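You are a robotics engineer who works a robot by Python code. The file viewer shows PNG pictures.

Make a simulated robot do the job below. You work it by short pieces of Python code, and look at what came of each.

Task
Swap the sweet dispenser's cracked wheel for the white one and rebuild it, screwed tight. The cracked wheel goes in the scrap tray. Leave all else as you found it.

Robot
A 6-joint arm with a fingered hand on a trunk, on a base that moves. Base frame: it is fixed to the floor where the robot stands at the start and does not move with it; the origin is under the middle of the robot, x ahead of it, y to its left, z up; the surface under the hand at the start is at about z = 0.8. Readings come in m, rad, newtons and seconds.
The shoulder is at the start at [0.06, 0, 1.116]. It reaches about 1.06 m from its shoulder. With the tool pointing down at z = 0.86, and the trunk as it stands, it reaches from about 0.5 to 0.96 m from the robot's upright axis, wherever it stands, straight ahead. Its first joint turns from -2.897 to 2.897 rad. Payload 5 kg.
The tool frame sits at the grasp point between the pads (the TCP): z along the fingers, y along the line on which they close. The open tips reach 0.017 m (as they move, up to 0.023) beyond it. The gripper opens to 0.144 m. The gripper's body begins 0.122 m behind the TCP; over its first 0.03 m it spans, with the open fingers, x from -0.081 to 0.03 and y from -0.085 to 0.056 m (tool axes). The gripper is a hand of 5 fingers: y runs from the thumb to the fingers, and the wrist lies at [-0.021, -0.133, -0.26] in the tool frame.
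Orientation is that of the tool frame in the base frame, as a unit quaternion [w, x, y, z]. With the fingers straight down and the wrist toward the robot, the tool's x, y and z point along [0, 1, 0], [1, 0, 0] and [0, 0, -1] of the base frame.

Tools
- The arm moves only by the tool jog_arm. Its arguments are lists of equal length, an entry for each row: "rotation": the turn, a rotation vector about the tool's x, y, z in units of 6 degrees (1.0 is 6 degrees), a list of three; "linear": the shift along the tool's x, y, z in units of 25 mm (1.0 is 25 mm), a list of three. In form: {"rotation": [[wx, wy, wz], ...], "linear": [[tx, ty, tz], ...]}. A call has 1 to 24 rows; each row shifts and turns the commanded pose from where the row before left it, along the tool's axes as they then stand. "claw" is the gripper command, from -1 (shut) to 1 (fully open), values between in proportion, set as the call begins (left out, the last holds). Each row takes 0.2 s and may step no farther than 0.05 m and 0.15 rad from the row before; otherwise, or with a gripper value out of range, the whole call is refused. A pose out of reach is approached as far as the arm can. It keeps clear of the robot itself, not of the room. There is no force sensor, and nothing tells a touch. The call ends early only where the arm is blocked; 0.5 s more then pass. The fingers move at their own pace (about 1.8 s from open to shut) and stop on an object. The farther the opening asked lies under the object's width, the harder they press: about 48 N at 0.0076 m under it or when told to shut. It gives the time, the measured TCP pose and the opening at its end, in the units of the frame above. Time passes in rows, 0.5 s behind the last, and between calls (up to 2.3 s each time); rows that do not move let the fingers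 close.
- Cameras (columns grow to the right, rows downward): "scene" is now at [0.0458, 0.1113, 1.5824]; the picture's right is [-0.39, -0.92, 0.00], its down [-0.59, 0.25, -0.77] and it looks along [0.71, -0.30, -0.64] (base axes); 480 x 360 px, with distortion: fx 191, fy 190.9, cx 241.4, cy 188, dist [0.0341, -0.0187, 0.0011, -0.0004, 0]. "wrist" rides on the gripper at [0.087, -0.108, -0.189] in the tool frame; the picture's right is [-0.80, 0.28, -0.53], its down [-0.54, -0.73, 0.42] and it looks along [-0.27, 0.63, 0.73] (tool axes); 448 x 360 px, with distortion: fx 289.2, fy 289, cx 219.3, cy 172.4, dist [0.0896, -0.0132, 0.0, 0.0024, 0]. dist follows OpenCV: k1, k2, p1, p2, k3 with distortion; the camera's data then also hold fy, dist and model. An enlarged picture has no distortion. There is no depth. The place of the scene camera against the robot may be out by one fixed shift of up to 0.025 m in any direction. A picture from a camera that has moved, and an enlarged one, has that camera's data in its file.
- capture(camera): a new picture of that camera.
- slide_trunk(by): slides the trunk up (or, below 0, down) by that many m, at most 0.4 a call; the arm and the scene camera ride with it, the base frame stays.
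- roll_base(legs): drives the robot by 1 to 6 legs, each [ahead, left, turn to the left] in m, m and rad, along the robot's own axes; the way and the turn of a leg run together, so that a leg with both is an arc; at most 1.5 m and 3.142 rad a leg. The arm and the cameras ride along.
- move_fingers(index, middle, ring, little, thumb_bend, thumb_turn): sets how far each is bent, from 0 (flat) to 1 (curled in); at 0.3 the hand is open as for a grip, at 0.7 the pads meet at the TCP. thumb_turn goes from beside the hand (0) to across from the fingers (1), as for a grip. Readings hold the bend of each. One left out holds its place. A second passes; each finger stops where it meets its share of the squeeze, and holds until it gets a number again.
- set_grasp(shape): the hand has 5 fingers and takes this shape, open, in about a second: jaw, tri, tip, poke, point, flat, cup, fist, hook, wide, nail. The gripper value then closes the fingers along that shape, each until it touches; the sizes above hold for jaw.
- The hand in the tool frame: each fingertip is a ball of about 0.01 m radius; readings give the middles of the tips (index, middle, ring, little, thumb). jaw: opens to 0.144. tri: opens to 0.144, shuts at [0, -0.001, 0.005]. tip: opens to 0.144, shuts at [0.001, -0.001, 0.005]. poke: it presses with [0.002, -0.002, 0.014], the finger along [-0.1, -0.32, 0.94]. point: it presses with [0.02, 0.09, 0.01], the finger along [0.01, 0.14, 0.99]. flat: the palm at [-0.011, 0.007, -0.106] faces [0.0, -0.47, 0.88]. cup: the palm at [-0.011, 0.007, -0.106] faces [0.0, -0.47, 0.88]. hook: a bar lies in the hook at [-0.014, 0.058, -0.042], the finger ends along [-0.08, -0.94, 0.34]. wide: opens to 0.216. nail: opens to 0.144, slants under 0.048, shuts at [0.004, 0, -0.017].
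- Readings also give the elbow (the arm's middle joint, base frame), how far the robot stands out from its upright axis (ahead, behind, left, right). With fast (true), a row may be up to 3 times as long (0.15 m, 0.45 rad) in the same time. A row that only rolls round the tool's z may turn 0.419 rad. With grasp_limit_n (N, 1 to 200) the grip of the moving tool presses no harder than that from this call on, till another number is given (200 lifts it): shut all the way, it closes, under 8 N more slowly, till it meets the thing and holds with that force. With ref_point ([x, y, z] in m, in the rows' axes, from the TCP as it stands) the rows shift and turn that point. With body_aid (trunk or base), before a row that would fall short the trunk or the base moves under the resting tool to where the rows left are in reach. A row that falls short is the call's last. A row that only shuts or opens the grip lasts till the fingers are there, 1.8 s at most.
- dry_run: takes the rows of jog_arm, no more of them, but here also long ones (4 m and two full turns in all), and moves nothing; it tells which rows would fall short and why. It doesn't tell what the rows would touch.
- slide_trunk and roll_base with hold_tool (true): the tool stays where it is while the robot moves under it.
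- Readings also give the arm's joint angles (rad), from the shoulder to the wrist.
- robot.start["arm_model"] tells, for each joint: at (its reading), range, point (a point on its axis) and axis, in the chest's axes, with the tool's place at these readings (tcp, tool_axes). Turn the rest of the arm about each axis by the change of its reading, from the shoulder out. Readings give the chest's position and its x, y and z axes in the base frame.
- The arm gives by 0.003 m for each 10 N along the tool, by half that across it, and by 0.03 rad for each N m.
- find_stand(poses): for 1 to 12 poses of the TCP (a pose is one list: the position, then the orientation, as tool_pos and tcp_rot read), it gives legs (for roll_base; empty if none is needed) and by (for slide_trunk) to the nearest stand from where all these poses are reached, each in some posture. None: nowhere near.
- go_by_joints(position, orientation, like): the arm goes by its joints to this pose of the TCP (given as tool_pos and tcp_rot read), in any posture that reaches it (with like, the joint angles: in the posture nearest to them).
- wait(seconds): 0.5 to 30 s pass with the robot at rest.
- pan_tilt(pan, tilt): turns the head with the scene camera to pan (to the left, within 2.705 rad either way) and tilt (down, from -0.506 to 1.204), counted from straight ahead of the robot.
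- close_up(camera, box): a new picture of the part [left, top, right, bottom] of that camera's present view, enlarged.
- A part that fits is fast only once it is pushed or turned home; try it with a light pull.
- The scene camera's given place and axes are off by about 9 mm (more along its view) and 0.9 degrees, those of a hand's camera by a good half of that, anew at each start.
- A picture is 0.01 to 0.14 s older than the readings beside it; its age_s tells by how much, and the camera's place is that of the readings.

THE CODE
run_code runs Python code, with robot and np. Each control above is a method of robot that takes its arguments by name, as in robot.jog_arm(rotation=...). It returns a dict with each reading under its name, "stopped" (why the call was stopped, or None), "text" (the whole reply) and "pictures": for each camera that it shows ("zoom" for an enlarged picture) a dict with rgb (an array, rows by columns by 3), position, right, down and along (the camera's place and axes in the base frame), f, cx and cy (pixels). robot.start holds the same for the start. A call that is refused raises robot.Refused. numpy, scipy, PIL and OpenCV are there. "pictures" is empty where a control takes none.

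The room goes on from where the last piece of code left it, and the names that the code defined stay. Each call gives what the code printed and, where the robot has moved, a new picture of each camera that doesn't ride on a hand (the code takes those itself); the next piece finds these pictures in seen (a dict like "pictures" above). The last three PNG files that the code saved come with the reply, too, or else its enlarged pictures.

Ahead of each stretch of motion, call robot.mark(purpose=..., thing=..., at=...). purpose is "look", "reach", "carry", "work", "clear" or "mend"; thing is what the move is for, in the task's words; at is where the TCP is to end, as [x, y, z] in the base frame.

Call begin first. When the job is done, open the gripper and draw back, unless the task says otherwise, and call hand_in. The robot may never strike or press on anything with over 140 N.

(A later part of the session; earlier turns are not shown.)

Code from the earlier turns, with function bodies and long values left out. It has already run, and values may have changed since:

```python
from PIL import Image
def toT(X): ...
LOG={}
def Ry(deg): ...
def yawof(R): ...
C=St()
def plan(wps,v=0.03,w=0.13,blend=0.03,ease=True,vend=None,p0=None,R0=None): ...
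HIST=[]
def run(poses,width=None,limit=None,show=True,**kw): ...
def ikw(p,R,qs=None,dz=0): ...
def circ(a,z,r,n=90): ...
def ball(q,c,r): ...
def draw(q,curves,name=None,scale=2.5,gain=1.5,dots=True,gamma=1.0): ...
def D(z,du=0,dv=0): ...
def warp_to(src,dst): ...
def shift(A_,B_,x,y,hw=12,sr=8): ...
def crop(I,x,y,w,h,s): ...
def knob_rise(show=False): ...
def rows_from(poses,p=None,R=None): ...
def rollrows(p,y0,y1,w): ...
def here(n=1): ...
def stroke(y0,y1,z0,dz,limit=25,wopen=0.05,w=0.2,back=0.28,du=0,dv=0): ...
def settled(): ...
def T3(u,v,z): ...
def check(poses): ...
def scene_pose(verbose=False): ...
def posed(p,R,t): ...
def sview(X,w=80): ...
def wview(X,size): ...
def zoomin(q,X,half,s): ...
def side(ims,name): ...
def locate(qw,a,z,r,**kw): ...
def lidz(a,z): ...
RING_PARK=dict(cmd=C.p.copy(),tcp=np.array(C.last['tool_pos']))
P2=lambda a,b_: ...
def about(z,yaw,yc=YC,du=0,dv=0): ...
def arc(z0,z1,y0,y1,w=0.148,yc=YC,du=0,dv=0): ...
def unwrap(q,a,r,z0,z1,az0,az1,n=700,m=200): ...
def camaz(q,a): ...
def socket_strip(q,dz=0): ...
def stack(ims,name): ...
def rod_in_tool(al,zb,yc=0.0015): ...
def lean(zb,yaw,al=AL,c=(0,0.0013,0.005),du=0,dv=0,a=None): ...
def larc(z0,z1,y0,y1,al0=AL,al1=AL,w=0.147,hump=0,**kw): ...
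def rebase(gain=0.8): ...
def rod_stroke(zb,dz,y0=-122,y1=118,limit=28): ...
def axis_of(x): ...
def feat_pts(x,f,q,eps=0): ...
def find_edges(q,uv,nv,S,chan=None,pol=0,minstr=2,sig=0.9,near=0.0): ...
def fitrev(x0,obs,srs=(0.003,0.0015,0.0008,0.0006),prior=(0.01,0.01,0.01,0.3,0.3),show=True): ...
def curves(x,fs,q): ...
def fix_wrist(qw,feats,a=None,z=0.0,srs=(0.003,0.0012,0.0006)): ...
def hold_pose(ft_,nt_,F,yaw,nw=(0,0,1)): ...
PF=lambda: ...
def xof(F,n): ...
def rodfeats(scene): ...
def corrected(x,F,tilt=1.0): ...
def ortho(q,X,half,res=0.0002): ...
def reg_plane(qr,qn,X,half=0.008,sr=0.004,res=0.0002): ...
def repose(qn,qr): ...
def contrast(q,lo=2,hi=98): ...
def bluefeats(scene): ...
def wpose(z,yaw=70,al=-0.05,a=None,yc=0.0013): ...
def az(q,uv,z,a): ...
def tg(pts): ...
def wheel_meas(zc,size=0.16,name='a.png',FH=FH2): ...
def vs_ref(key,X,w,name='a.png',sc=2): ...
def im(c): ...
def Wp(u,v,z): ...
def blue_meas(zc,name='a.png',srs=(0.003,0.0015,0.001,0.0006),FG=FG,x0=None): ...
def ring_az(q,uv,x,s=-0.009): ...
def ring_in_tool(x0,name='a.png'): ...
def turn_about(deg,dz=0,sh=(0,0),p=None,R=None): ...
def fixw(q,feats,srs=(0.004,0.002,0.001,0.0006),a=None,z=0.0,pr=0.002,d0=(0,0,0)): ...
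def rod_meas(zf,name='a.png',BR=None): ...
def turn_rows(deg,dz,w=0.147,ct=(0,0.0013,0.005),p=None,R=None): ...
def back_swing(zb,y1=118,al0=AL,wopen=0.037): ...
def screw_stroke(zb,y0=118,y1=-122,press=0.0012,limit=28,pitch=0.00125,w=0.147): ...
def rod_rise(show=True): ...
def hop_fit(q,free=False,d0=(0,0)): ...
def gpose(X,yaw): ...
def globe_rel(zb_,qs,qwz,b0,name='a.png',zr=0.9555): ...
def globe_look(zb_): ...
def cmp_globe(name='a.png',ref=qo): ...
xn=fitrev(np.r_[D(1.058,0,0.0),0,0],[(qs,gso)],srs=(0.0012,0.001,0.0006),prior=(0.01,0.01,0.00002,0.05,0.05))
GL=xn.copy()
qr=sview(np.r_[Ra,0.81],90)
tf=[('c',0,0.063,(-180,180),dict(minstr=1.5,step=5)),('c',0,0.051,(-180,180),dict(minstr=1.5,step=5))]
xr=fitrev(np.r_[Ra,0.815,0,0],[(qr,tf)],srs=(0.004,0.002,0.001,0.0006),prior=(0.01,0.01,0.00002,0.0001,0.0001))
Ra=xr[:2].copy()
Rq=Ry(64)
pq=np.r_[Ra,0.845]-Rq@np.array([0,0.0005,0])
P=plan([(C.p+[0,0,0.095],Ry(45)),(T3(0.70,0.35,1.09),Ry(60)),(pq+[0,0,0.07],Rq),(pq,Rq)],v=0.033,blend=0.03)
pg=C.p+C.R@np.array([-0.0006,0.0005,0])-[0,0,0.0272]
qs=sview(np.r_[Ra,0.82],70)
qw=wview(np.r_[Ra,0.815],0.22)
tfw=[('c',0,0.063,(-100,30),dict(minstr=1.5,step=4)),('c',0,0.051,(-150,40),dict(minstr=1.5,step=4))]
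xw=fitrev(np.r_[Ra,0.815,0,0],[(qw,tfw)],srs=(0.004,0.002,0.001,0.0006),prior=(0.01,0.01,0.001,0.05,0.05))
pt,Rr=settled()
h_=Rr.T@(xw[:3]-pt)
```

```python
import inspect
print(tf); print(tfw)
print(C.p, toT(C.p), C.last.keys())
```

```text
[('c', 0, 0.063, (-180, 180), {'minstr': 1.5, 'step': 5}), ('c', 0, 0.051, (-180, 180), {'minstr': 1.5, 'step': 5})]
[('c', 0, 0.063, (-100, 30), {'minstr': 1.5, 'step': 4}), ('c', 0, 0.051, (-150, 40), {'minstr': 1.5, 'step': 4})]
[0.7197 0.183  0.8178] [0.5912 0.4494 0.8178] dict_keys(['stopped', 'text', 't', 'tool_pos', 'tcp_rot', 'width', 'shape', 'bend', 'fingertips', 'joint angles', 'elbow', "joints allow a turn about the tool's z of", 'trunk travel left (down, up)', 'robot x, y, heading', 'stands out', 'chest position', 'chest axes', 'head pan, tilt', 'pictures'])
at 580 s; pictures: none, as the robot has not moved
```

```python
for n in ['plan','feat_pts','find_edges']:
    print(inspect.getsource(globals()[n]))
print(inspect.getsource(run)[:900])
print(C.last['text'])
scene_pose(True)
X=T3(0.5912,0.4494,0.812)
qs=sview(X,80); qw=wview(X,0.2)
Image.fromarray(qs['rgb']).save('a.png'); Image.fromarray(qw['rgb']).save('b.png')
print(qs['rgb'].shape,qw['rgb'].shape)
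```

```text
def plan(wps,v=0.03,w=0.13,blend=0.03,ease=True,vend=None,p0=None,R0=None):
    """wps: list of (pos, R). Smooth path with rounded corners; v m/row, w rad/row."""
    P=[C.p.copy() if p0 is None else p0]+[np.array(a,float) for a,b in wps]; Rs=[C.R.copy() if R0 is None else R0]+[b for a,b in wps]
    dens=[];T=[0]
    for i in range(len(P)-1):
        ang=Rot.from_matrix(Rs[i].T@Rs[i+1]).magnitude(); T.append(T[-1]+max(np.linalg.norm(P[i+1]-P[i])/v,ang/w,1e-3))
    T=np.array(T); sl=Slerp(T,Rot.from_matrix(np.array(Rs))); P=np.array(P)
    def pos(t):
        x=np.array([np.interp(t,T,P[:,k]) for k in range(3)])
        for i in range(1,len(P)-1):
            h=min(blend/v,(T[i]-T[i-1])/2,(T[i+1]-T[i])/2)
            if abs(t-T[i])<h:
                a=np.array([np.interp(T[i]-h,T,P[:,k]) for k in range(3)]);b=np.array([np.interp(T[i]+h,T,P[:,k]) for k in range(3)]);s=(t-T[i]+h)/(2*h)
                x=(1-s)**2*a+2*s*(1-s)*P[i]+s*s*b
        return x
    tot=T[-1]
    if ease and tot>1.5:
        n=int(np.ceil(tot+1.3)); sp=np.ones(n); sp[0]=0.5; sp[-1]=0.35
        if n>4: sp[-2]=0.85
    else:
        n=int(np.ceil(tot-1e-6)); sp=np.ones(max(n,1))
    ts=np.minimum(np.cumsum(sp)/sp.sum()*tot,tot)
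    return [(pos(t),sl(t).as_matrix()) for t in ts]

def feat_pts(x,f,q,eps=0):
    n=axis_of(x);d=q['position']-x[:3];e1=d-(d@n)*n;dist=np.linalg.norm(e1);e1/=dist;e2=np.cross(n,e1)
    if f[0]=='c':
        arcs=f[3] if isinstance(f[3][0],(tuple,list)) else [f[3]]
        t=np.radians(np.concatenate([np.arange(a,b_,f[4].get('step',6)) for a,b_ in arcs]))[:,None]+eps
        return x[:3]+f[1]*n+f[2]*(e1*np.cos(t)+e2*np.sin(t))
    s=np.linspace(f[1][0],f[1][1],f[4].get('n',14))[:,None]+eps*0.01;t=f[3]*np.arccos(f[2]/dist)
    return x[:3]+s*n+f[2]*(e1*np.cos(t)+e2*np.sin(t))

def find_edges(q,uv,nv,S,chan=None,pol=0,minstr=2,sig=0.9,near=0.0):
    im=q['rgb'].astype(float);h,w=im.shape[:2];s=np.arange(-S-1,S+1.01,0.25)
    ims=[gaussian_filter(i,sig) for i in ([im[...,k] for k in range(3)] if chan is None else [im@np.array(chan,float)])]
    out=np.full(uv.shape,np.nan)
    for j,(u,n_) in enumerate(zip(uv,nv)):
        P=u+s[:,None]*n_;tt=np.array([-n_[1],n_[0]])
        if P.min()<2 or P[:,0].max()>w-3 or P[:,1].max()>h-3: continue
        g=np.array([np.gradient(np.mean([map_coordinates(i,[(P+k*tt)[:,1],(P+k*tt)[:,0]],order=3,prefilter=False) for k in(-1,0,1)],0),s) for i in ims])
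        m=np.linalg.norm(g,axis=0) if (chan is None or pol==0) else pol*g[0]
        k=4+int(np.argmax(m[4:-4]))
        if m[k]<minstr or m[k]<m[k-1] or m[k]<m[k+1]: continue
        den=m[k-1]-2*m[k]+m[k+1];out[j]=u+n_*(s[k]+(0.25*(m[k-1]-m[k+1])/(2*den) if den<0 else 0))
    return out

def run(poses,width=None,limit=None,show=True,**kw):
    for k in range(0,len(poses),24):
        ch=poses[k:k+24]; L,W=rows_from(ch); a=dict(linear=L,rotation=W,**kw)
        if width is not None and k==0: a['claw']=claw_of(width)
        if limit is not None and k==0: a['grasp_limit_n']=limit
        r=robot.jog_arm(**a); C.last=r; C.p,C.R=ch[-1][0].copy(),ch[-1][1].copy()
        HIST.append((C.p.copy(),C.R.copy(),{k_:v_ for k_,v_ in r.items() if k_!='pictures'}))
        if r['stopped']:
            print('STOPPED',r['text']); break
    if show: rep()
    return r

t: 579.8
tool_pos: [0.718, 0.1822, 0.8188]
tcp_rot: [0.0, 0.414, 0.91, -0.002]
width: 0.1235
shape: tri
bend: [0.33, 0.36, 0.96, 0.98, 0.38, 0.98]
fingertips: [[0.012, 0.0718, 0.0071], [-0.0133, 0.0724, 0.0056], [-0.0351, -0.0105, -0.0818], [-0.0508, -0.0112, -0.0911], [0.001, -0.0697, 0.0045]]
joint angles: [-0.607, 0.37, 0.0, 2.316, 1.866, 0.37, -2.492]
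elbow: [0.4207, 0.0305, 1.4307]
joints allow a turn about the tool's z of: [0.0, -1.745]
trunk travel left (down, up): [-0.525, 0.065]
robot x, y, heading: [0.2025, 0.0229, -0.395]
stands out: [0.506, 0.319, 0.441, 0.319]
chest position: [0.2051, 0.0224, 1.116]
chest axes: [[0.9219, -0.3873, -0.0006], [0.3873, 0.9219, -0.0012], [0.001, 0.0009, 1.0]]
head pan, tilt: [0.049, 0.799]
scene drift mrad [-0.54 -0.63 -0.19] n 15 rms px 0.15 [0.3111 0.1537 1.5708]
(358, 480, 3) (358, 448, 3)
at 580 s; pictures: a.png, b.png
```

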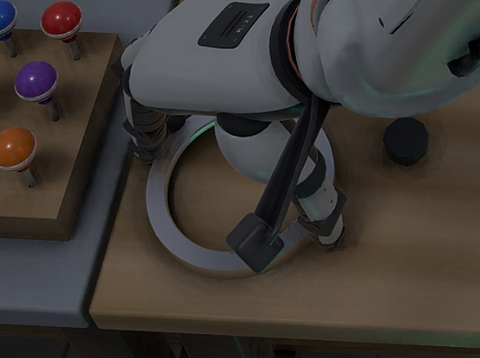

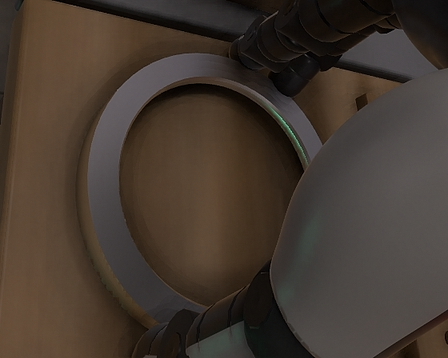

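```python
for i,(p,R,r) in enumerate(HIST):
    if 0.115<r['width']<0.128 : print(i,r['t'],np.round(toT(p),4),round(yawof(R),1),r['width'],r['bend'],r['joint angles'])
P=plan([(T3(0.5912,0.4494,0.86),Ry(68))],v=0.012)
check(P)
P2=plan([(T3(0.60,0.44,0.95),Ry(75)),(T3(0.72,0.33,1.15),Ry(80)),(D(1.15),Ry(80)),(D(1.125),Ry(80))],v=0.035,p0=P[-1][0],R0=P[-1][1])
check(P+P2)
L,W=rows_from(P+P2)
print(len(L)); print(robot.dry_run(linear=L[:24],rotation=W[:24])['text'])
```

```text
40 137.3 [0.8774 0.1883 1.064 ] 90.0 0.1209 [0.36, 0.36, 0.99, 1.0, 0.38, 0.98] [0.073, 0.672, 0.0, 1.096, 0.11, 1.754, -2.281]
41 138.5 [0.8774 0.1883 1.07  ] 90.0 0.12 [0.36, 0.36, 1.0, 1.0, 0.38, 0.98] [0.073, 0.67, 0.0, 1.084, 0.101, 1.768, -2.279]
42 144.2 [0.588 0.447 0.826] 58.0 0.1195 [0.36, 0.36, 1.0, 1.0, 0.38, 0.99] [-0.641, 0.33, 0.0, 2.346, 2.072, 0.302, -2.538]
43 145.3 [0.588  0.447  0.8166] 58.0 0.1195 [0.36, 0.36, 1.0, 1.0, 0.38, 0.99] [-0.639, 0.356, 0.0, 2.34, 2.131, 0.318, -2.609]
198 542.5 [0.8689 0.4403 0.9208] 70.0 0.1171 [0.34, 0.4, 1.0, 1.0, 0.4, 0.99] [-0.326, 0.719, 0.0, 1.379, 0.524, 0.88, -1.611]
199 543.0 [0.8689 0.4403 0.9208] 70.0 0.1171 [0.34, 0.4, 1.0, 1.0, 0.4, 0.99] [-0.326, 0.719, 0.0, 1.381, 0.525, 0.88, -1.613]
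200 544.0 [0.8689 0.4403 0.9278] 70.0 0.1167 [0.35, 0.4, 1.0, 1.0, 0.41, 0.99] [-0.326, 0.709, 0.0, 1.379, 0.51, 0.887, -1.602]
201 549.2 [0.8775 0.1908 1.097 ] 42.0 0.1154 [0.35, 0.4, 1.0, 1.0, 0.42, 0.99] [0.04, 0.342, 0.0, 1.515, 0.3, 1.056, -1.323]
202 550.6 [0.8757 0.1912 1.0677] 42.0 0.1154 [0.35, 0.4, 1.0, 1.0, 0.42, 0.99] [0.04, 0.34, 0.0, 1.59, 0.375, 0.963, -1.367]
203 551.5 [0.8753 0.1912 1.0597] 42.0 0.1154 [0.35, 0.4, 1.0, 1.0, 0.42, 0.99] [0.04, 0.347, 0.0, 1.6, 0.389, 0.948, -1.377]
204 552.5 [0.8753 0.1912 1.0542] 42.0 0.1154 [0.35, 0.4, 1.0, 1.0, 0.42, 0.99] [0.04, 0.353, 0.0, 1.607, 0.4, 0.935, -1.382]
212 579.8 [0.5912 0.4494 0.8178] 64.0 0.1235 [0.33, 0.36, 0.96, 0.98, 0.38, 0.98] [-0.607, 0.37, 0.0, 2.316, 1.866, 0.37, -2.492]
rows 5 ik err 0.0000 lo [-0.61  0.28  0.    2.3   1.45  0.37 -2.46] hi [-0.59  0.37  0.    2.31  1.83  0.4  -2.14]
rows 24 ik err 0.0000 lo [-0.61  0.05  0.    1.08  0.11  0.37 -2.46] hi [ 0.08  0.58  0.    2.31  1.83  1.74 -1.69]
24
every row is in reach
fingertips at the last pose, as now bent (base frame): [[0.911, -0.102, 1.118], [0.932, -0.116, 1.12], [0.907, -0.196, 1.207], [0.92, -0.206, 1.216], [0.844, -0.227, 1.121]]
at 580 s; pictures: scene
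```

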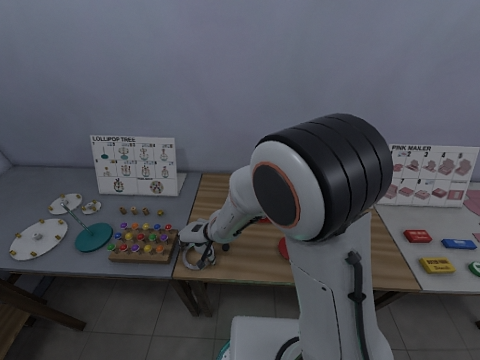

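```python
robot.mark(purpose='carry',thing="dispenser's top ring",at=[float(a) for a in D(1.066)])
P=plan([(T3(0.5912,0.4494,0.838),Ry(65))],v=0.007)
run(P,width=0.0,limit=16)
scene_pose()
X=T3(0.5912,0.4494,0.835)
qs=sview(X,80); qw=wview(X,0.2)
x=fitrev(xof(C.p+C.R@np.array([-0.0009,0.0007,0.0032]),[0,0,1]),[(qs,tf),(qw,tfw)])
print('in tool',C.R.T@(x[:3]-C.p),C.R.T@axis_of(x))
side([draw(qs,curves(x,tf,qs),scale=2),draw(qw,curves(x,tfw,qw),scale=2)],'a.png')
```

```text
t 581.1 cmdT [0.5912 0.4494 0.838 ] yaw 65.0 err mm(T) [-1.  -1.   0.9] rot mrad(T) [-8.   2.1  1.3] w 0.1237 bend [0.34, 0.36, 1.0, 1.0, 0.37, 0.98] q [-0.604, 0.318, 0.0, 2.314, 1.681, 0.361, -2.313] chestz 1.1159
origin [0.593  0.451  0.8312] axis(T) [ 0.0144 -0.0373  0.9992] sd mm/mrad [0.2 0.1 0.3 3.2 2.4] [(56, 0.61), (41, 0.35), (33, 0.1), (47, 0.62)]
in tool [-0.0009  0.0022  0.0068] [-0.0289 -0.0277 -0.9992]
at 581 s; pictures: scene, a.png
```

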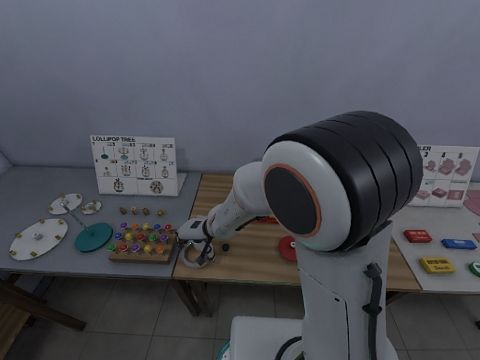

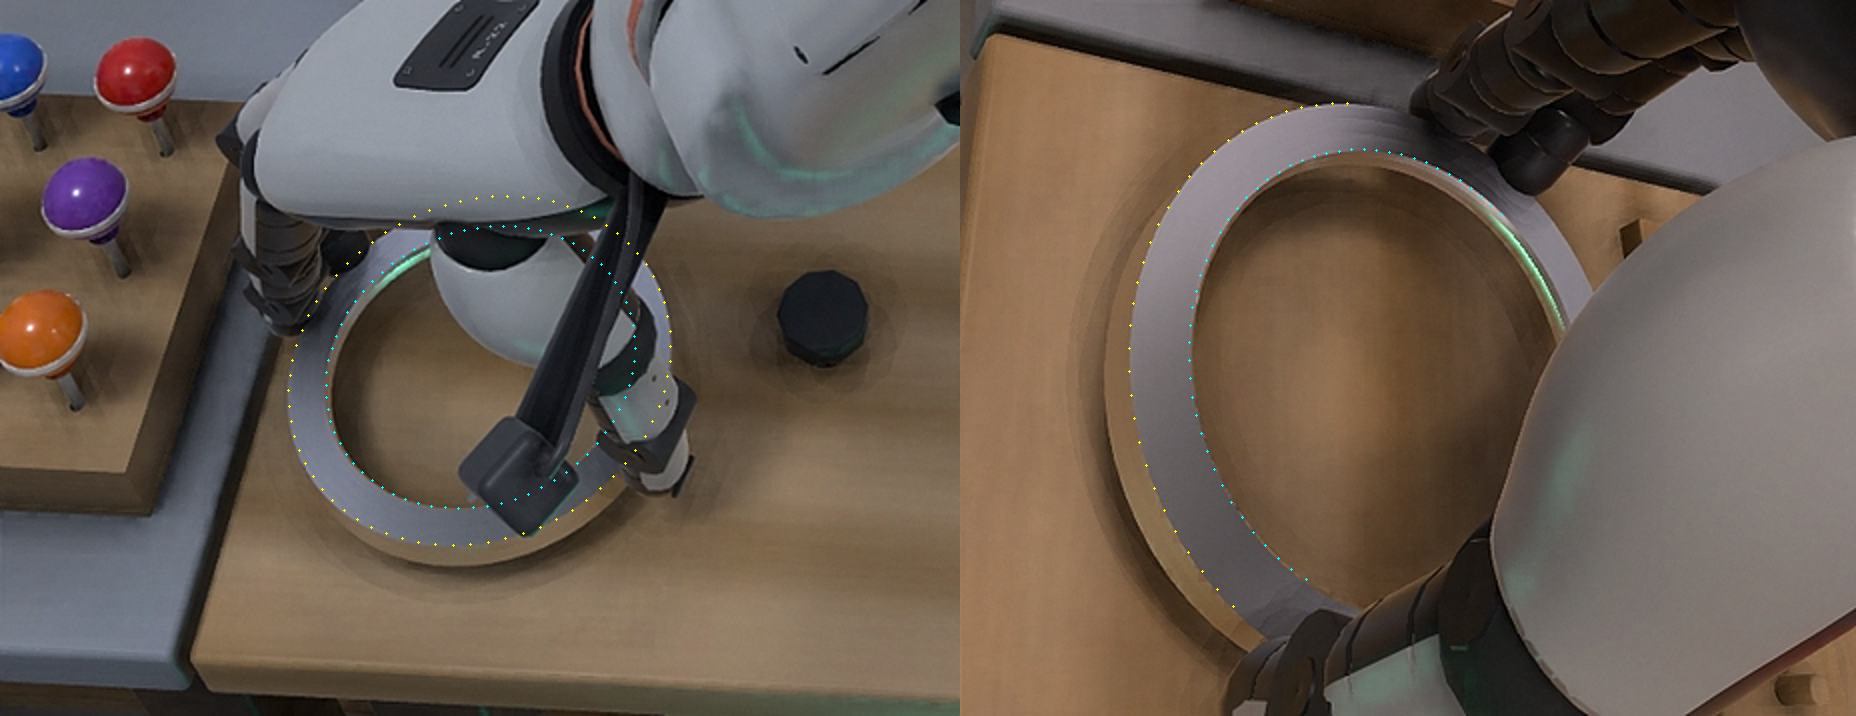

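```python
qw_l0,qs_l0=qw,qs
xr0=x.copy()
th=C.p+C.R@np.array([0.001,-0.066,0.008]); fi=C.p+C.R@np.array([0.0,0.066,0.008])
a1=sview(th,30);a2=sview(fi,30);a3=wview(fi,0.07);a4=wview(th,0.07)
def rc(q): return [circ(x[:3],0.063) ] 
ims=[]
for q in (a1,a2,a3,a4):
    ims.append(draw(q,curves(x,[('c',0,0.063,(-180,180),{'step':2}),('c',-0.014,0.063,(-180,180),{'step':2})],q),scale=1.8,gain=1.6,gamma=0.8))
side(ims[:2],'a.png');side(ims[2:],'b.png')
```

```text
at 581 s; pictures: a.png, b.png
```

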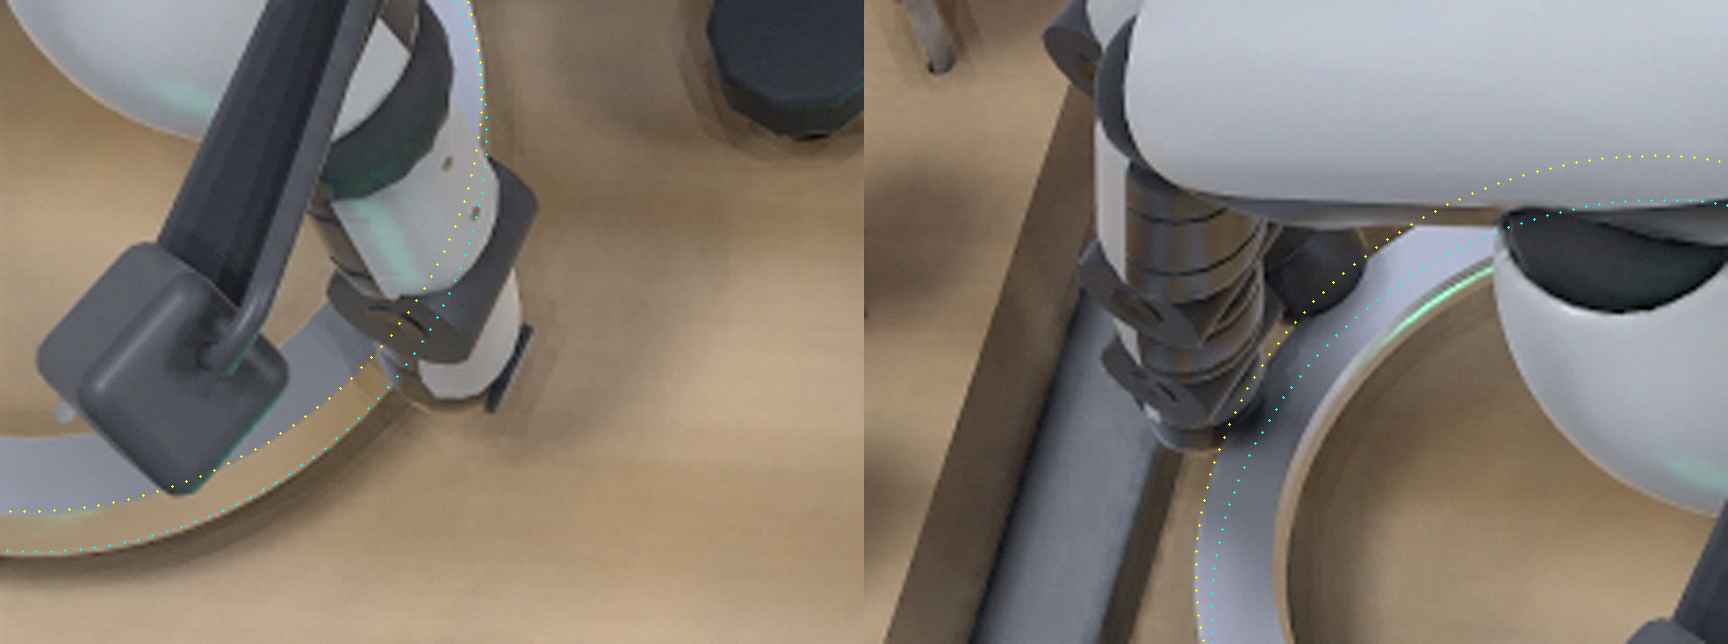

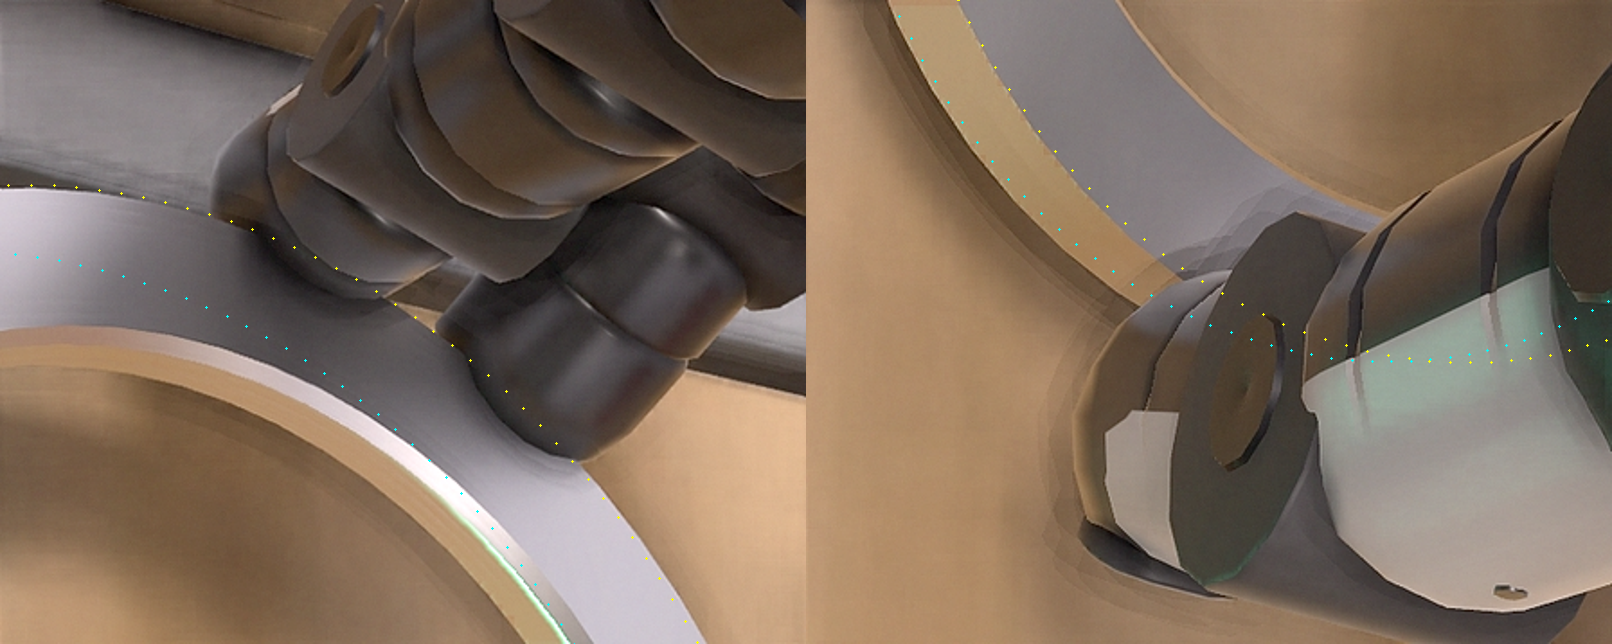

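```python
r=robot.wait(seconds=2.0); print(r['width'],r['fingertips'])
qw=wview(X,0.2)
x1=fitrev(xr0,[(qw_l0,tfw)],show=True); 
qw2=dict(qw); 
for k in ('position','right','down','along'): print(k,np.array(qw[k])-np.array(qw_l0[k]))
x2=fitrev(xr0,[(qw,tfw)],show=True)
print((x2-x1)*1e3)
d=np.abs(qw['rgb'].astype(int)-qw_l0['rgb'].astype(int)).clip(0,40)*6
Image.fromarray(np.hstack([qw['rgb'],d.astype(np.uint8)])).resize((1792,716)).save('a.png')
```

```text
0.1237 [[0.012, 0.0718, 0.0071], [-0.0133, 0.0724, 0.0056], [-0.0358, -0.0068, -0.0936], [-0.0525, -0.0083, -0.1], [0.0007, -0.0688, 0.0057]]
origin [0.5911 0.4487 0.8366] axis(T) [ 0.0215 -0.0035  0.9998] sd mm/mrad [0.3 0.1 0.6 5.2 3.1] [(33, 0.11), (48, 0.17)]
position [ 0.0001  0.0001 -0.0001]
right [ 0.0004  0.0004 -0.0003]
down [ 0.0001 -0.0001  0.0002]
along [-0.0004  0.0001 -0.0003]
origin [0.5911 0.4488 0.8365] axis(T) [ 0.0221 -0.0035  0.9997] sd mm/mrad [0.3 0.1 0.6 5.3 3.1] [(33, 0.11), (48, 0.15)]
[ 0.0002  0.1113 -0.1613  0.1939  0.5989]
at 583 s; pictures: scene, a.png
```

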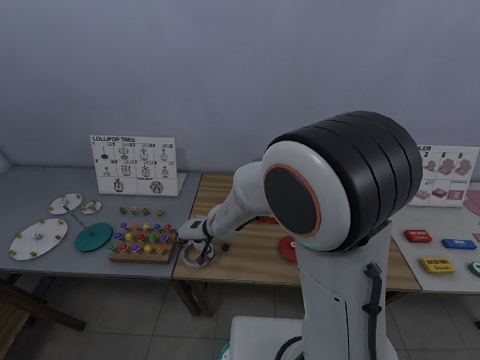

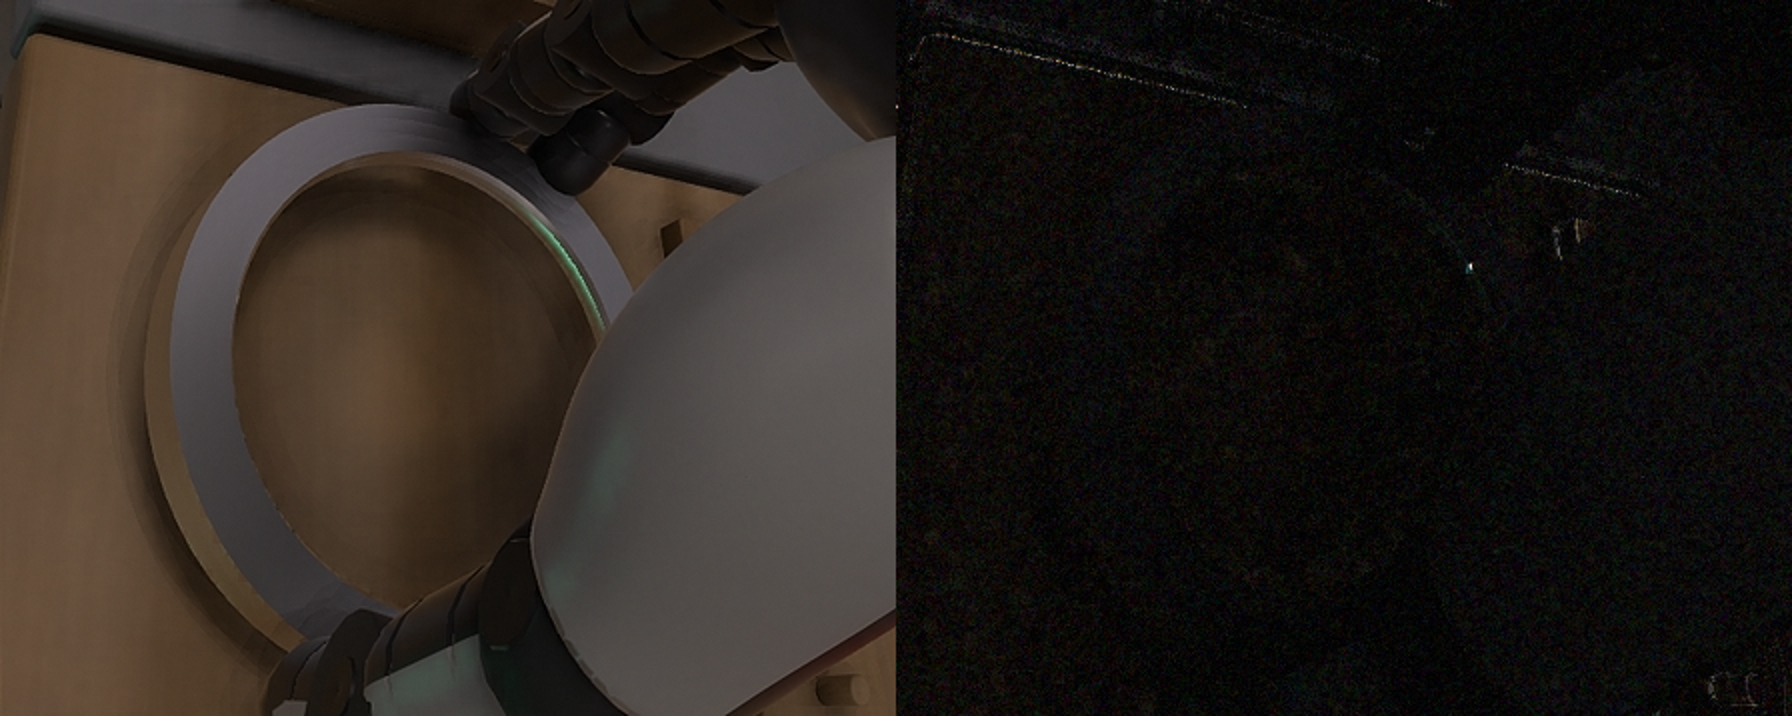

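```python
ft=np.array([-0.0009,0.001,0.003])
Rg=Ry(92); tgt=T3(0.8772,0.1905,1.084)-Rg@ft
P=plan([(T3(0.595,0.445,0.93),Ry(72)),(T3(0.72,0.33,1.15),Ry(84)),(np.r_[tgt[:2],1.152],Rg),(tgt,Rg)],v=0.028,blend=0.035)
check(P); print(len(P)); print([np.round(toT(p),3).tolist() for p,R in P[-12:]])
run(P,width=0.0,limit=16)
scene_pose()
X=D(1.07)
qs=sview(X,70); qw=wview(X,0.2)
x=fitrev(xof(C.p+C.R@ft,[0,0,1]),[(qw,tfw)])
print('in tool',C.R.T@(x[:3]-C.p),C.R.T@axis_of(x))
side([draw(qs,curves(x,tf,qs),scale=2),draw(qw,curves(x,tfw,qw),scale=2)],'a.png')
```

```text
rows 25 ik err 0.0000 lo [-0.6   0.06  0.    0.93 -0.    0.37 -2.32] hi [ 0.07  0.68  0.    2.31  1.57  1.97 -1.69]
25
[[0.721, 0.329, 1.142], [0.739, 0.313, 1.15], [0.759, 0.295, 1.15], [0.779, 0.277, 1.151], [0.799, 0.259, 1.151], [0.819, 0.241, 1.151], [0.84, 0.222, 1.152], [0.859, 0.205, 1.151], [0.872, 0.193, 1.141], [0.876, 0.189, 1.12], [0.876, 0.189, 1.097], [0.876, 0.189, 1.087]]
t 589.1 cmdT [0.8763 0.1895 1.087 ] yaw 92.0 err mm(T) [1.2 0.3 0.4] rot mrad(T) [ 0.7  6.3 -0.1] w 0.1224 bend [0.34, 0.36, 1.0, 1.0, 0.38, 0.98] q [0.07, 0.686, 0.0, 1.019, 0.054, 1.854, -2.32] chestz 1.1156
origin [0.8783 0.1905 1.0834] axis(T) [ 0.0371 -0.0023  0.9993] sd mm/mrad [0.2 0.3 0.6 5.1 3.2] [(33, 0.12), (47, 0.11)]
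in tool [-0.002   0.0009  0.0036] [-0.0369 -0.0036 -0.9993]
at 589 s; pictures: scene, a.png
```

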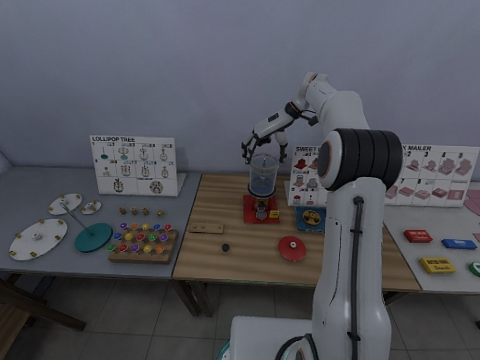

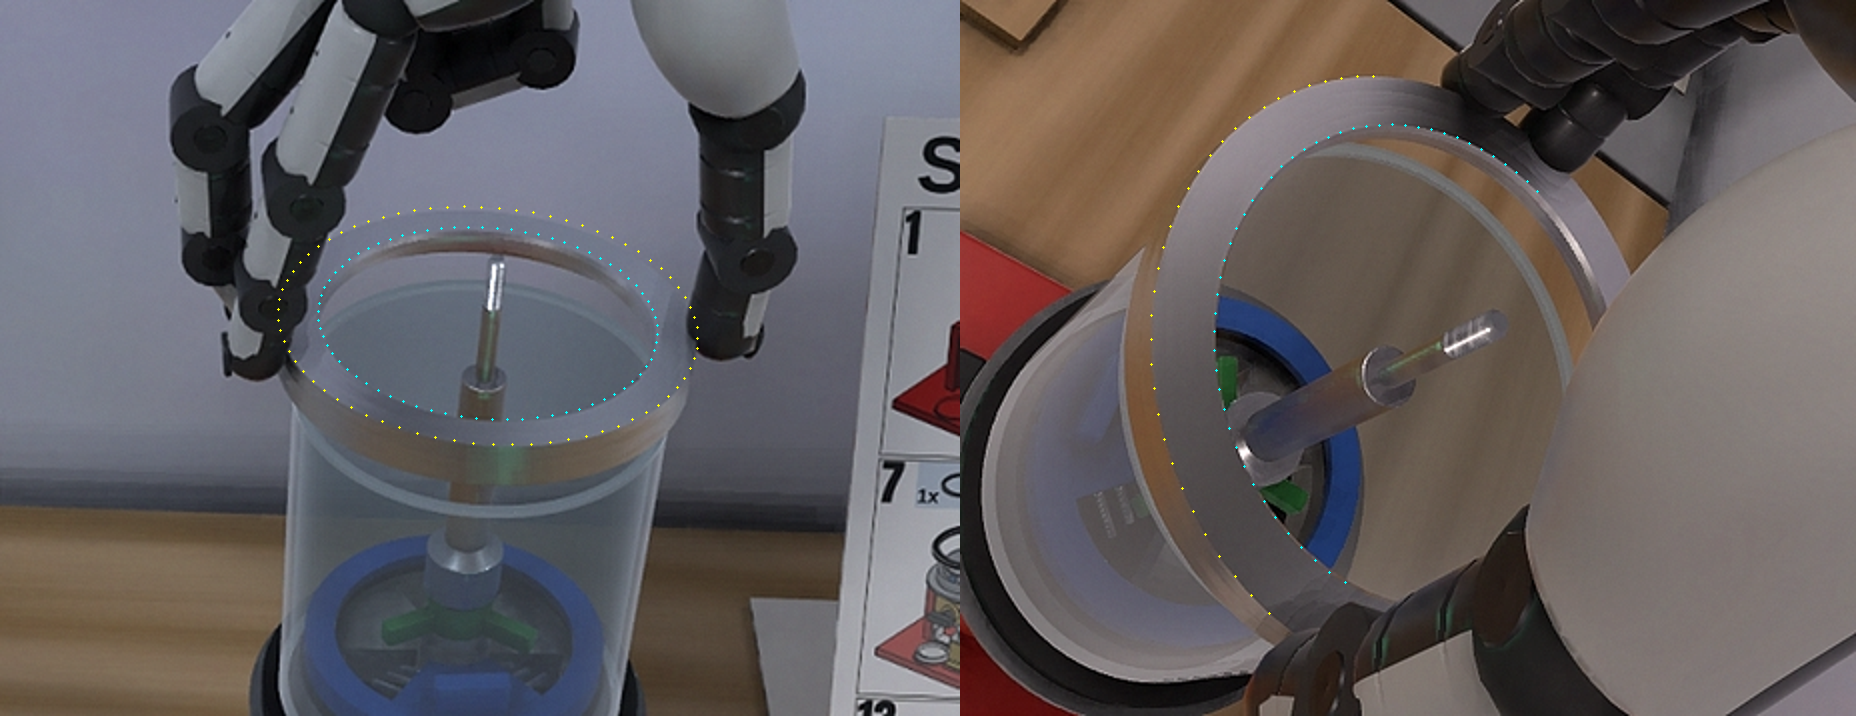

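```python
qs=sview(D(1.07),46); qw=wview(D(1.07),0.17)
o=lambda **k: dict(minstr=1.2,step=4,**k)
rs=[('c',0,0.063,(-60,60),o()),('c',0,0.051,(-180,180),o()),('c',-0.014,0.063,(-60,60),o())]
rw=[('c',0,0.063,(-115,30),o()),('c',0,0.051,(-165,45),o()),('c',-0.014,0.063,(-35,35),o())]
xs=fitrev(x,[(qs,rs)],srs=(0.0012,0.0008,0.0005))
xw=fitrev(x,[(qw,rw)],srs=(0.0012,0.0008,0.0005))
xb=fitrev(x,[(qs,rs),(qw,rw)],srs=(0.0012,0.0008,0.0005))
gs=[('c',0,0.058,[(-45,45),(140,220)],o()),('c',0,0.0546,[(-45,45),(140,220)],o())]
gw=[('c',0,0.058,[(160,235)],o()),('c',0,0.0546,[(160,235)],o())]
xg0=xof(GL,[0,0,1])
pr=(0.01,0.01,0.0003,0.001,0.001)
g1=fitrev(xg0,[(qs,gs)],srs=(0.001,0.0007,0.0005),prior=pr)
g2=fitrev(xg0,[(qw,gw)],srs=(0.001,0.0007,0.0005),prior=pr)
side([draw(qs,curves(xb,rs,qs)+curves(g1,gs,qs),scale=2),draw(qw,curves(xb,rw,qw)+curves(g2,gw,qw),scale=2)],'a.png')
```

```text
origin [0.8774 0.1909 1.083 ] axis(T) [ 0.0435 -0.0156  0.9989] sd mm/mrad [0.4 0.2 0.3 0.8 0.9] [(30, 0.05), (81, 0.1), (30, 0.12)]
origin [0.8784 0.1909 1.0826] axis(T) [ 0.0398 -0.0076  0.9992] sd mm/mrad [0.1 0.1 0.4 3.6 2. ] [(37, 0.14), (51, 0.11), (18, 0.11)]
origin [0.8785 0.1909 1.0822] axis(T) [ 0.0421 -0.0144  0.999 ] sd mm/mrad [0.  0.  0.  0.7 0.6] [(30, 0.17), (80, 0.18), (30, 0.21), (37, 0.13), (47, 0.12), (18, 0.29)]
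Traceback (most recent call last):
  File "code201", line 12, in <module>
    g1=fitrev(xg0,[(qs,gs)],srs=(0.001,0.0007,0.0005),prior=pr)
  File "code74", line 36, in fitrev
    s=least_squares(lambda x:np.r_[np.concatenate(res(x)),0.5*(x-x0)/np.array(prior)],x,loss='cauchy',f_scale=0.5,x_scale=[.001]*3+[.02]*2);x=s.x
ValueError: Inconsistent shapes between `x_scale` and `x0`.
at 589 s; pictures: 1146_zoom.png, 1148_zoom.png
```

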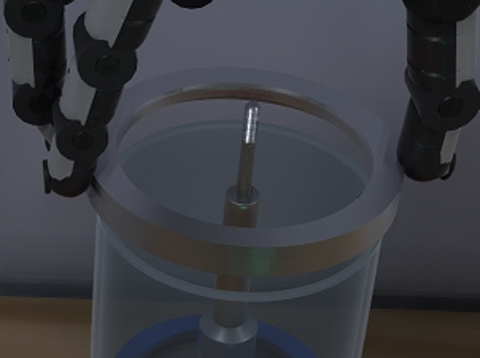

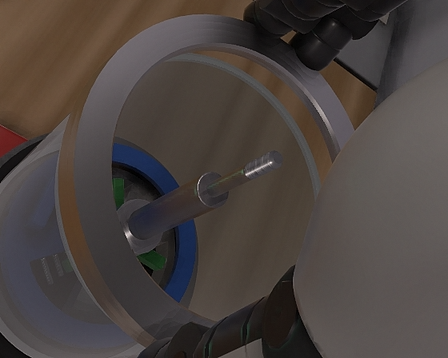

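```python
print(GL, toT(GL[:3]))
xg0=xof(np.array(GL[:3]),[0,0,1])
g1=fitrev(xg0,[(qs,gs)],srs=(0.001,0.0007,0.0005),prior=pr)
g2=fitrev(xg0,[(qw,gw)],srs=(0.001,0.0007,0.0005),prior=pr)
side([draw(qs,curves(xb,rs,qs)+curves(g1,gs,qs),scale=2),draw(qw,curves(xb,rw,qw)+curves(g2,gw,qw),scale=2)],'a.png')
pr2=(0.01,0.01,0.01,0.001,0.001)
g3=fitrev(xg0,[(qs,gs),(qw,gw)],srs=(0.001,0.0007,0.0005),prior=pr2)
xs2=fitrev(np.r_[xb[:2],1.0825,xb[3:]],[(qs,rs)],srs=(0.0008,0.0005),prior=(0.01,0.01,0.00003,0.3,0.3))
```

```text
[ 0.8816 -0.1667  1.058  -0.0063 -0.0076] [0.8767 0.1907 1.058 ]
origin [0.8759 0.1902 1.0581] axis(T) [-0.0054 -0.0012  1.    ] sd mm/mrad [0.4 0.2 0.3 1.7 1.3] [(20, 0.27), (42, 0.18)]
origin [0.8764 0.1899 1.058 ] axis(T) [-0.  0.  1.] sd mm/mrad [0.2 0.2 0.2 0.8 0.8] [(19, 0.08), (4, 0.32)]
origin [0.8763 0.1901 1.0578] axis(T) [-0.0058  0.0017  1.    ] sd mm/mrad [0.2 0.1 0.1 1.4 0.9] [(20, 0.3), (42, 0.21), (19, 0.05), (4, 0.17)]
origin [0.8781 0.1908 1.0825] axis(T) [ 0.0425 -0.0155  0.999 ] sd mm/mrad [0.  0.  0.  0.8 0.7] [(30, 0.08), (81, 0.14), (30, 0.15)]
at 589 s; pictures: a.png
```

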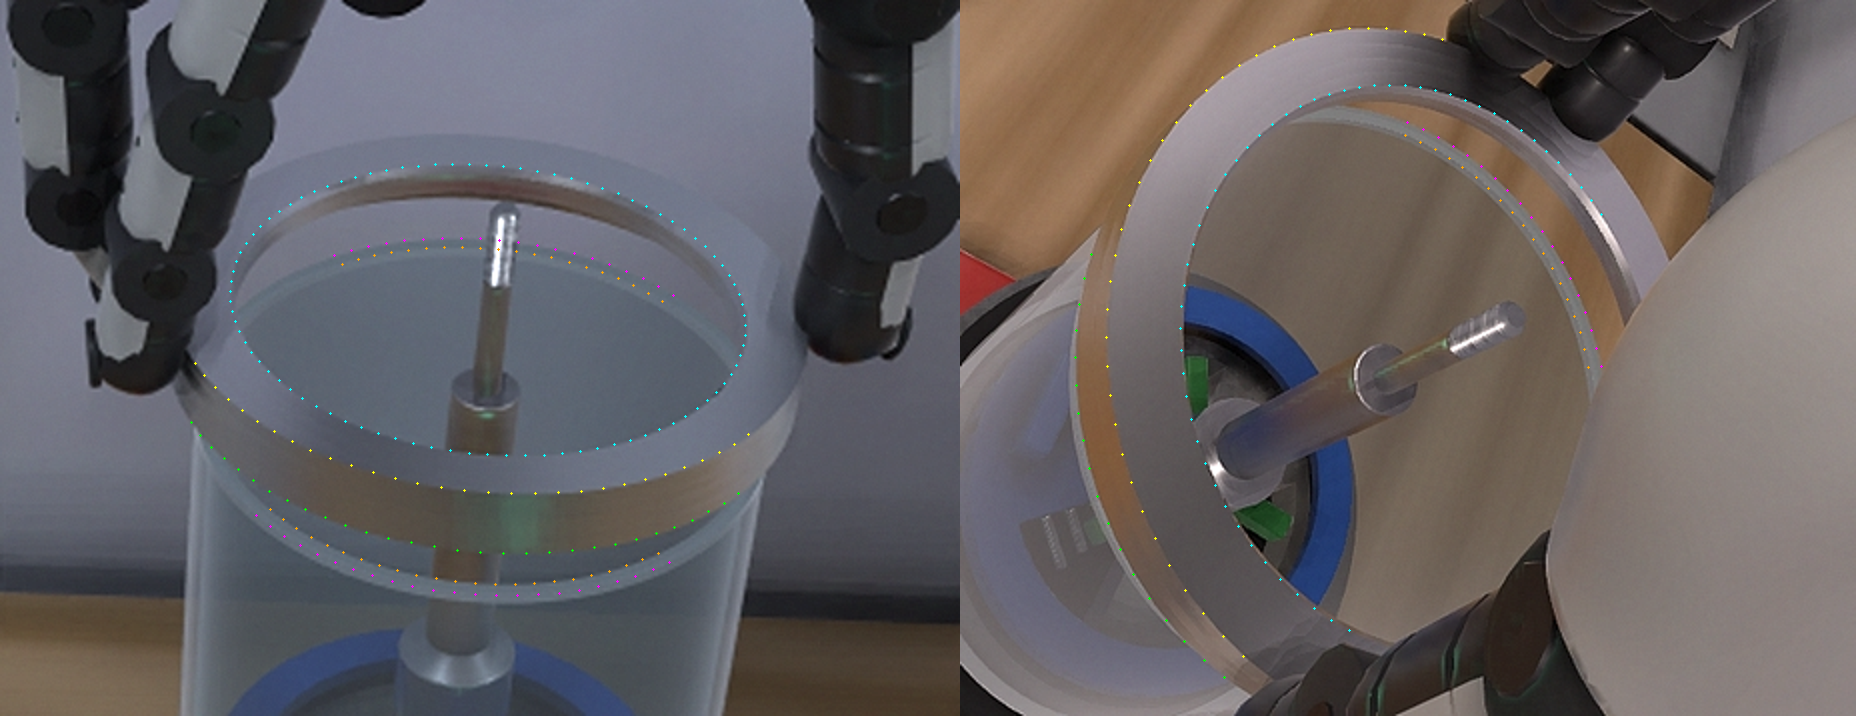

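```python
xx=np.r_[T3(0.8783,0.1909,1.0825),xb[3:]]
p,R=corrected(xx,T3(0.8768,0.1903,1.074),1.0)
run(plan([(p,R)],v=0.004,w=0.02),width=0.0,limit=16)
scene_pose()
qs=sview(D(1.065),46); qw=wview(D(1.065),0.17)
x=xof(T3(0.8768,0.1903,1.074),[0,0,1])
xs=fitrev(x,[(qs,rs)],srs=(0.0016,0.0008,0.0005))
xw=fitrev(x,[(qw,rw)],srs=(0.002,0.0012,0.0008,0.0005))
xb=fitrev(xw,[(qs,rs),(qw,rw)],srs=(0.0012,0.0008,0.0005))
g2=fitrev(xg0,[(qw,gw)],srs=(0.001,0.0007,0.0005),prior=pr)
side([draw(qs,curves(xb,rs,qs),scale=2),draw(qw,curves(xb,rw,qw)+curves(g2,gw,qw),scale=2)],'a.png')
```

```text
t 590.1 cmdT [0.8746 0.1889 1.0784] yaw 92.0 err mm(T) [ 0.9 -0.4 -0.3] rot mrad(T) [ 0.3  4.1 -0.1] w 0.1224 bend [0.34, 0.36, 1.0, 1.0, 0.38, 0.98] q [0.066, 0.634, 0.0, 1.117, 0.098, 1.747, -2.318] chestz 1.1155
origin [0.875  0.1908 1.0744] axis(T) [ 0.0001 -0.0025  1.    ] sd mm/mrad [0.4 0.2 0.3 0.9 0.9] [(30, 0.06), (84, 0.11), (30, 0.1)]
origin [0.8766 0.1908 1.074 ] axis(T) [-0.0065  0.0049  1.    ] sd mm/mrad [0.1 0.1 0.3 3.4 2. ] [(37, 0.09), (51, 0.07), (18, 0.12)]
origin [0.8768 0.1911 1.0731] axis(T) [-0.0025 -0.0056  1.    ] sd mm/mrad [0.  0.  0.  1.1 0.8] [(30, 0.18), (81, 0.45), (30, 0.27), (37, 0.15), (44, 0.12), (18, 0.17)]
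origin [0.8771 0.19   1.058 ] axis(T) [-0. -0.  1.] sd mm/mrad [0.3 0.2 0.2 0.8 0.8] [(17, 0.11), (1, 0.39)]
at 590 s; pictures: scene, a.png
```

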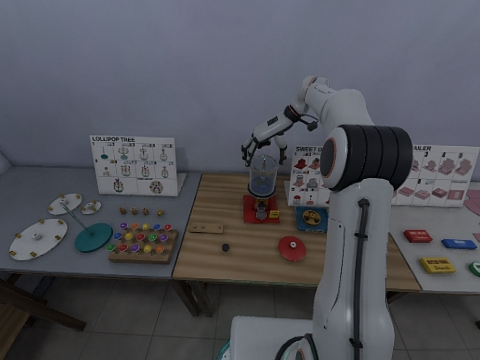

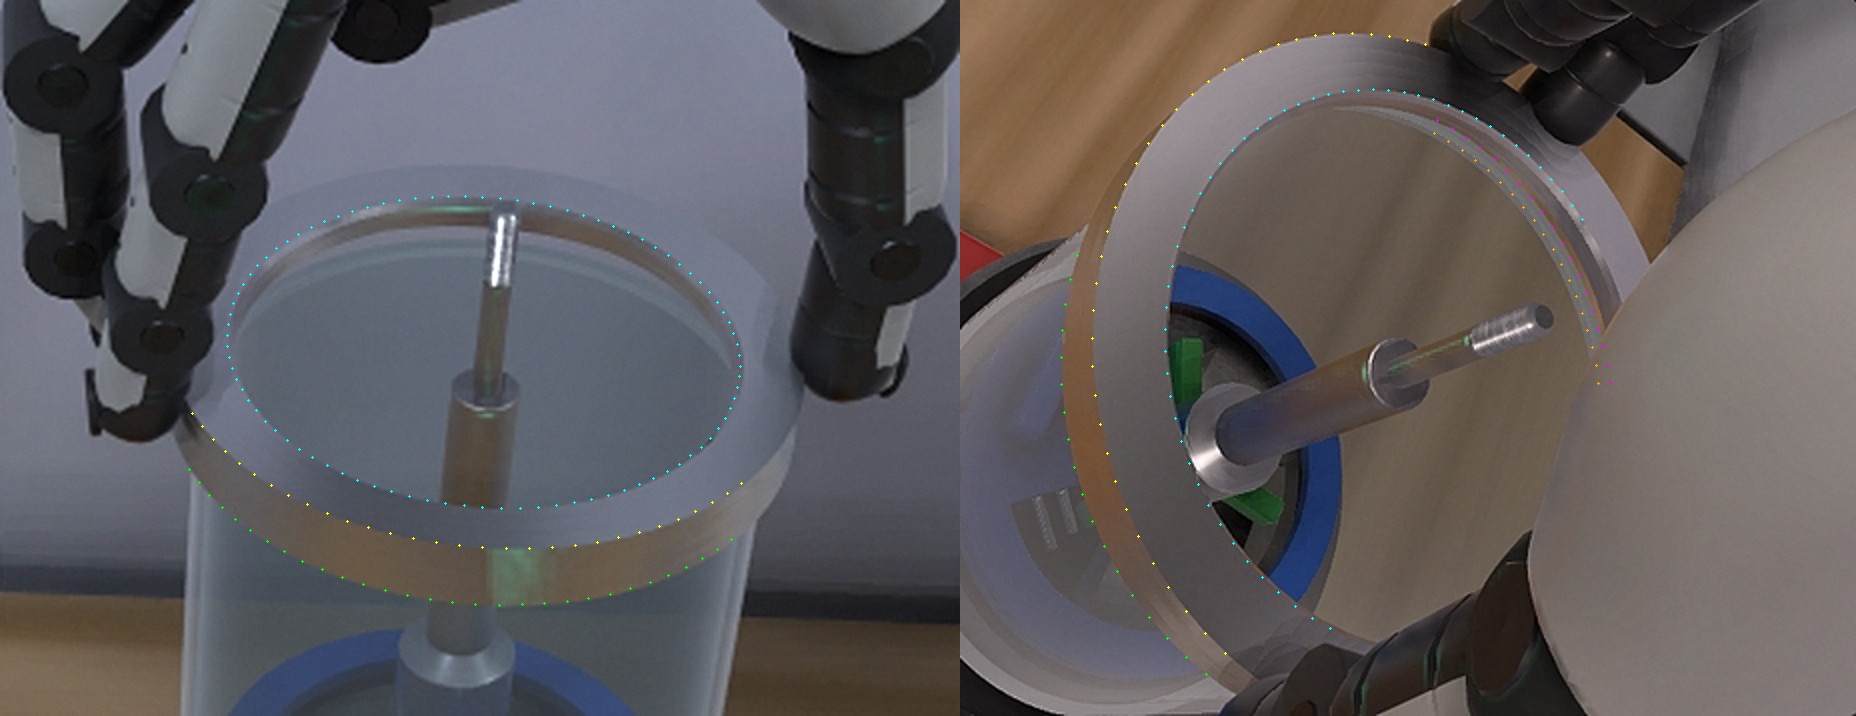

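```python
p=C.p+T3(0.0004,-0.0006,0)-T3(0,0,0)
run([(p+[0,0,-0.001],C.R),(p+[0,0,-0.0035],C.R),(p+[0,0,-0.006],C.R)],width=0.0,limit=16)
qs=sview(D(1.065),46); qw=wview(D(1.065),0.17)
x=xof(T3(0.8768,0.1903,1.068),[0,0,1])
xs=fitrev(x,[(qs,rs)],srs=(0.0016,0.0008,0.0005))
xw=fitrev(x,[(qw,rw)],srs=(0.002,0.0012,0.0008,0.0005))
print('in tool',C.R.T@(xw[:3]-C.p),C.R.T@axis_of(xw))
side([draw(qs,curves(xs,rs,qs),scale=2),draw(qw,curves(xw,rw,qw),scale=2)],'a.png')
```

```text
t 591.0 cmdT [0.875  0.1883 1.0724] yaw 92.0 err mm(T) [1.9 0.  0.7] rot mrad(T) [2.2 4.5 1.9] w 0.1224 bend [0.34, 0.36, 1.0, 1.0, 0.38, 0.98] q [0.068, 0.639, 0.0, 1.124, 0.103, 1.737, -2.321] chestz 1.1155
origin [0.8759 0.1902 1.0684] axis(T) [-0.0003 -0.0032  1.    ] sd mm/mrad [0.4 0.2 0.3 0.9 0.9] [(30, 0.07), (82, 0.11), (30, 0.1)]
origin [0.8764 0.1902 1.0686] axis(T) [-0.0024  0.0046  1.    ] sd mm/mrad [0.1 0.2 0.4 4.1 2.1] [(37, 0.1), (52, 0.09), (18, 0.15)]
in tool [-0.0013  0.0019  0.0038] [-0.0393 -0.0112 -0.9992]
at 591 s; pictures: scene, a.png
```

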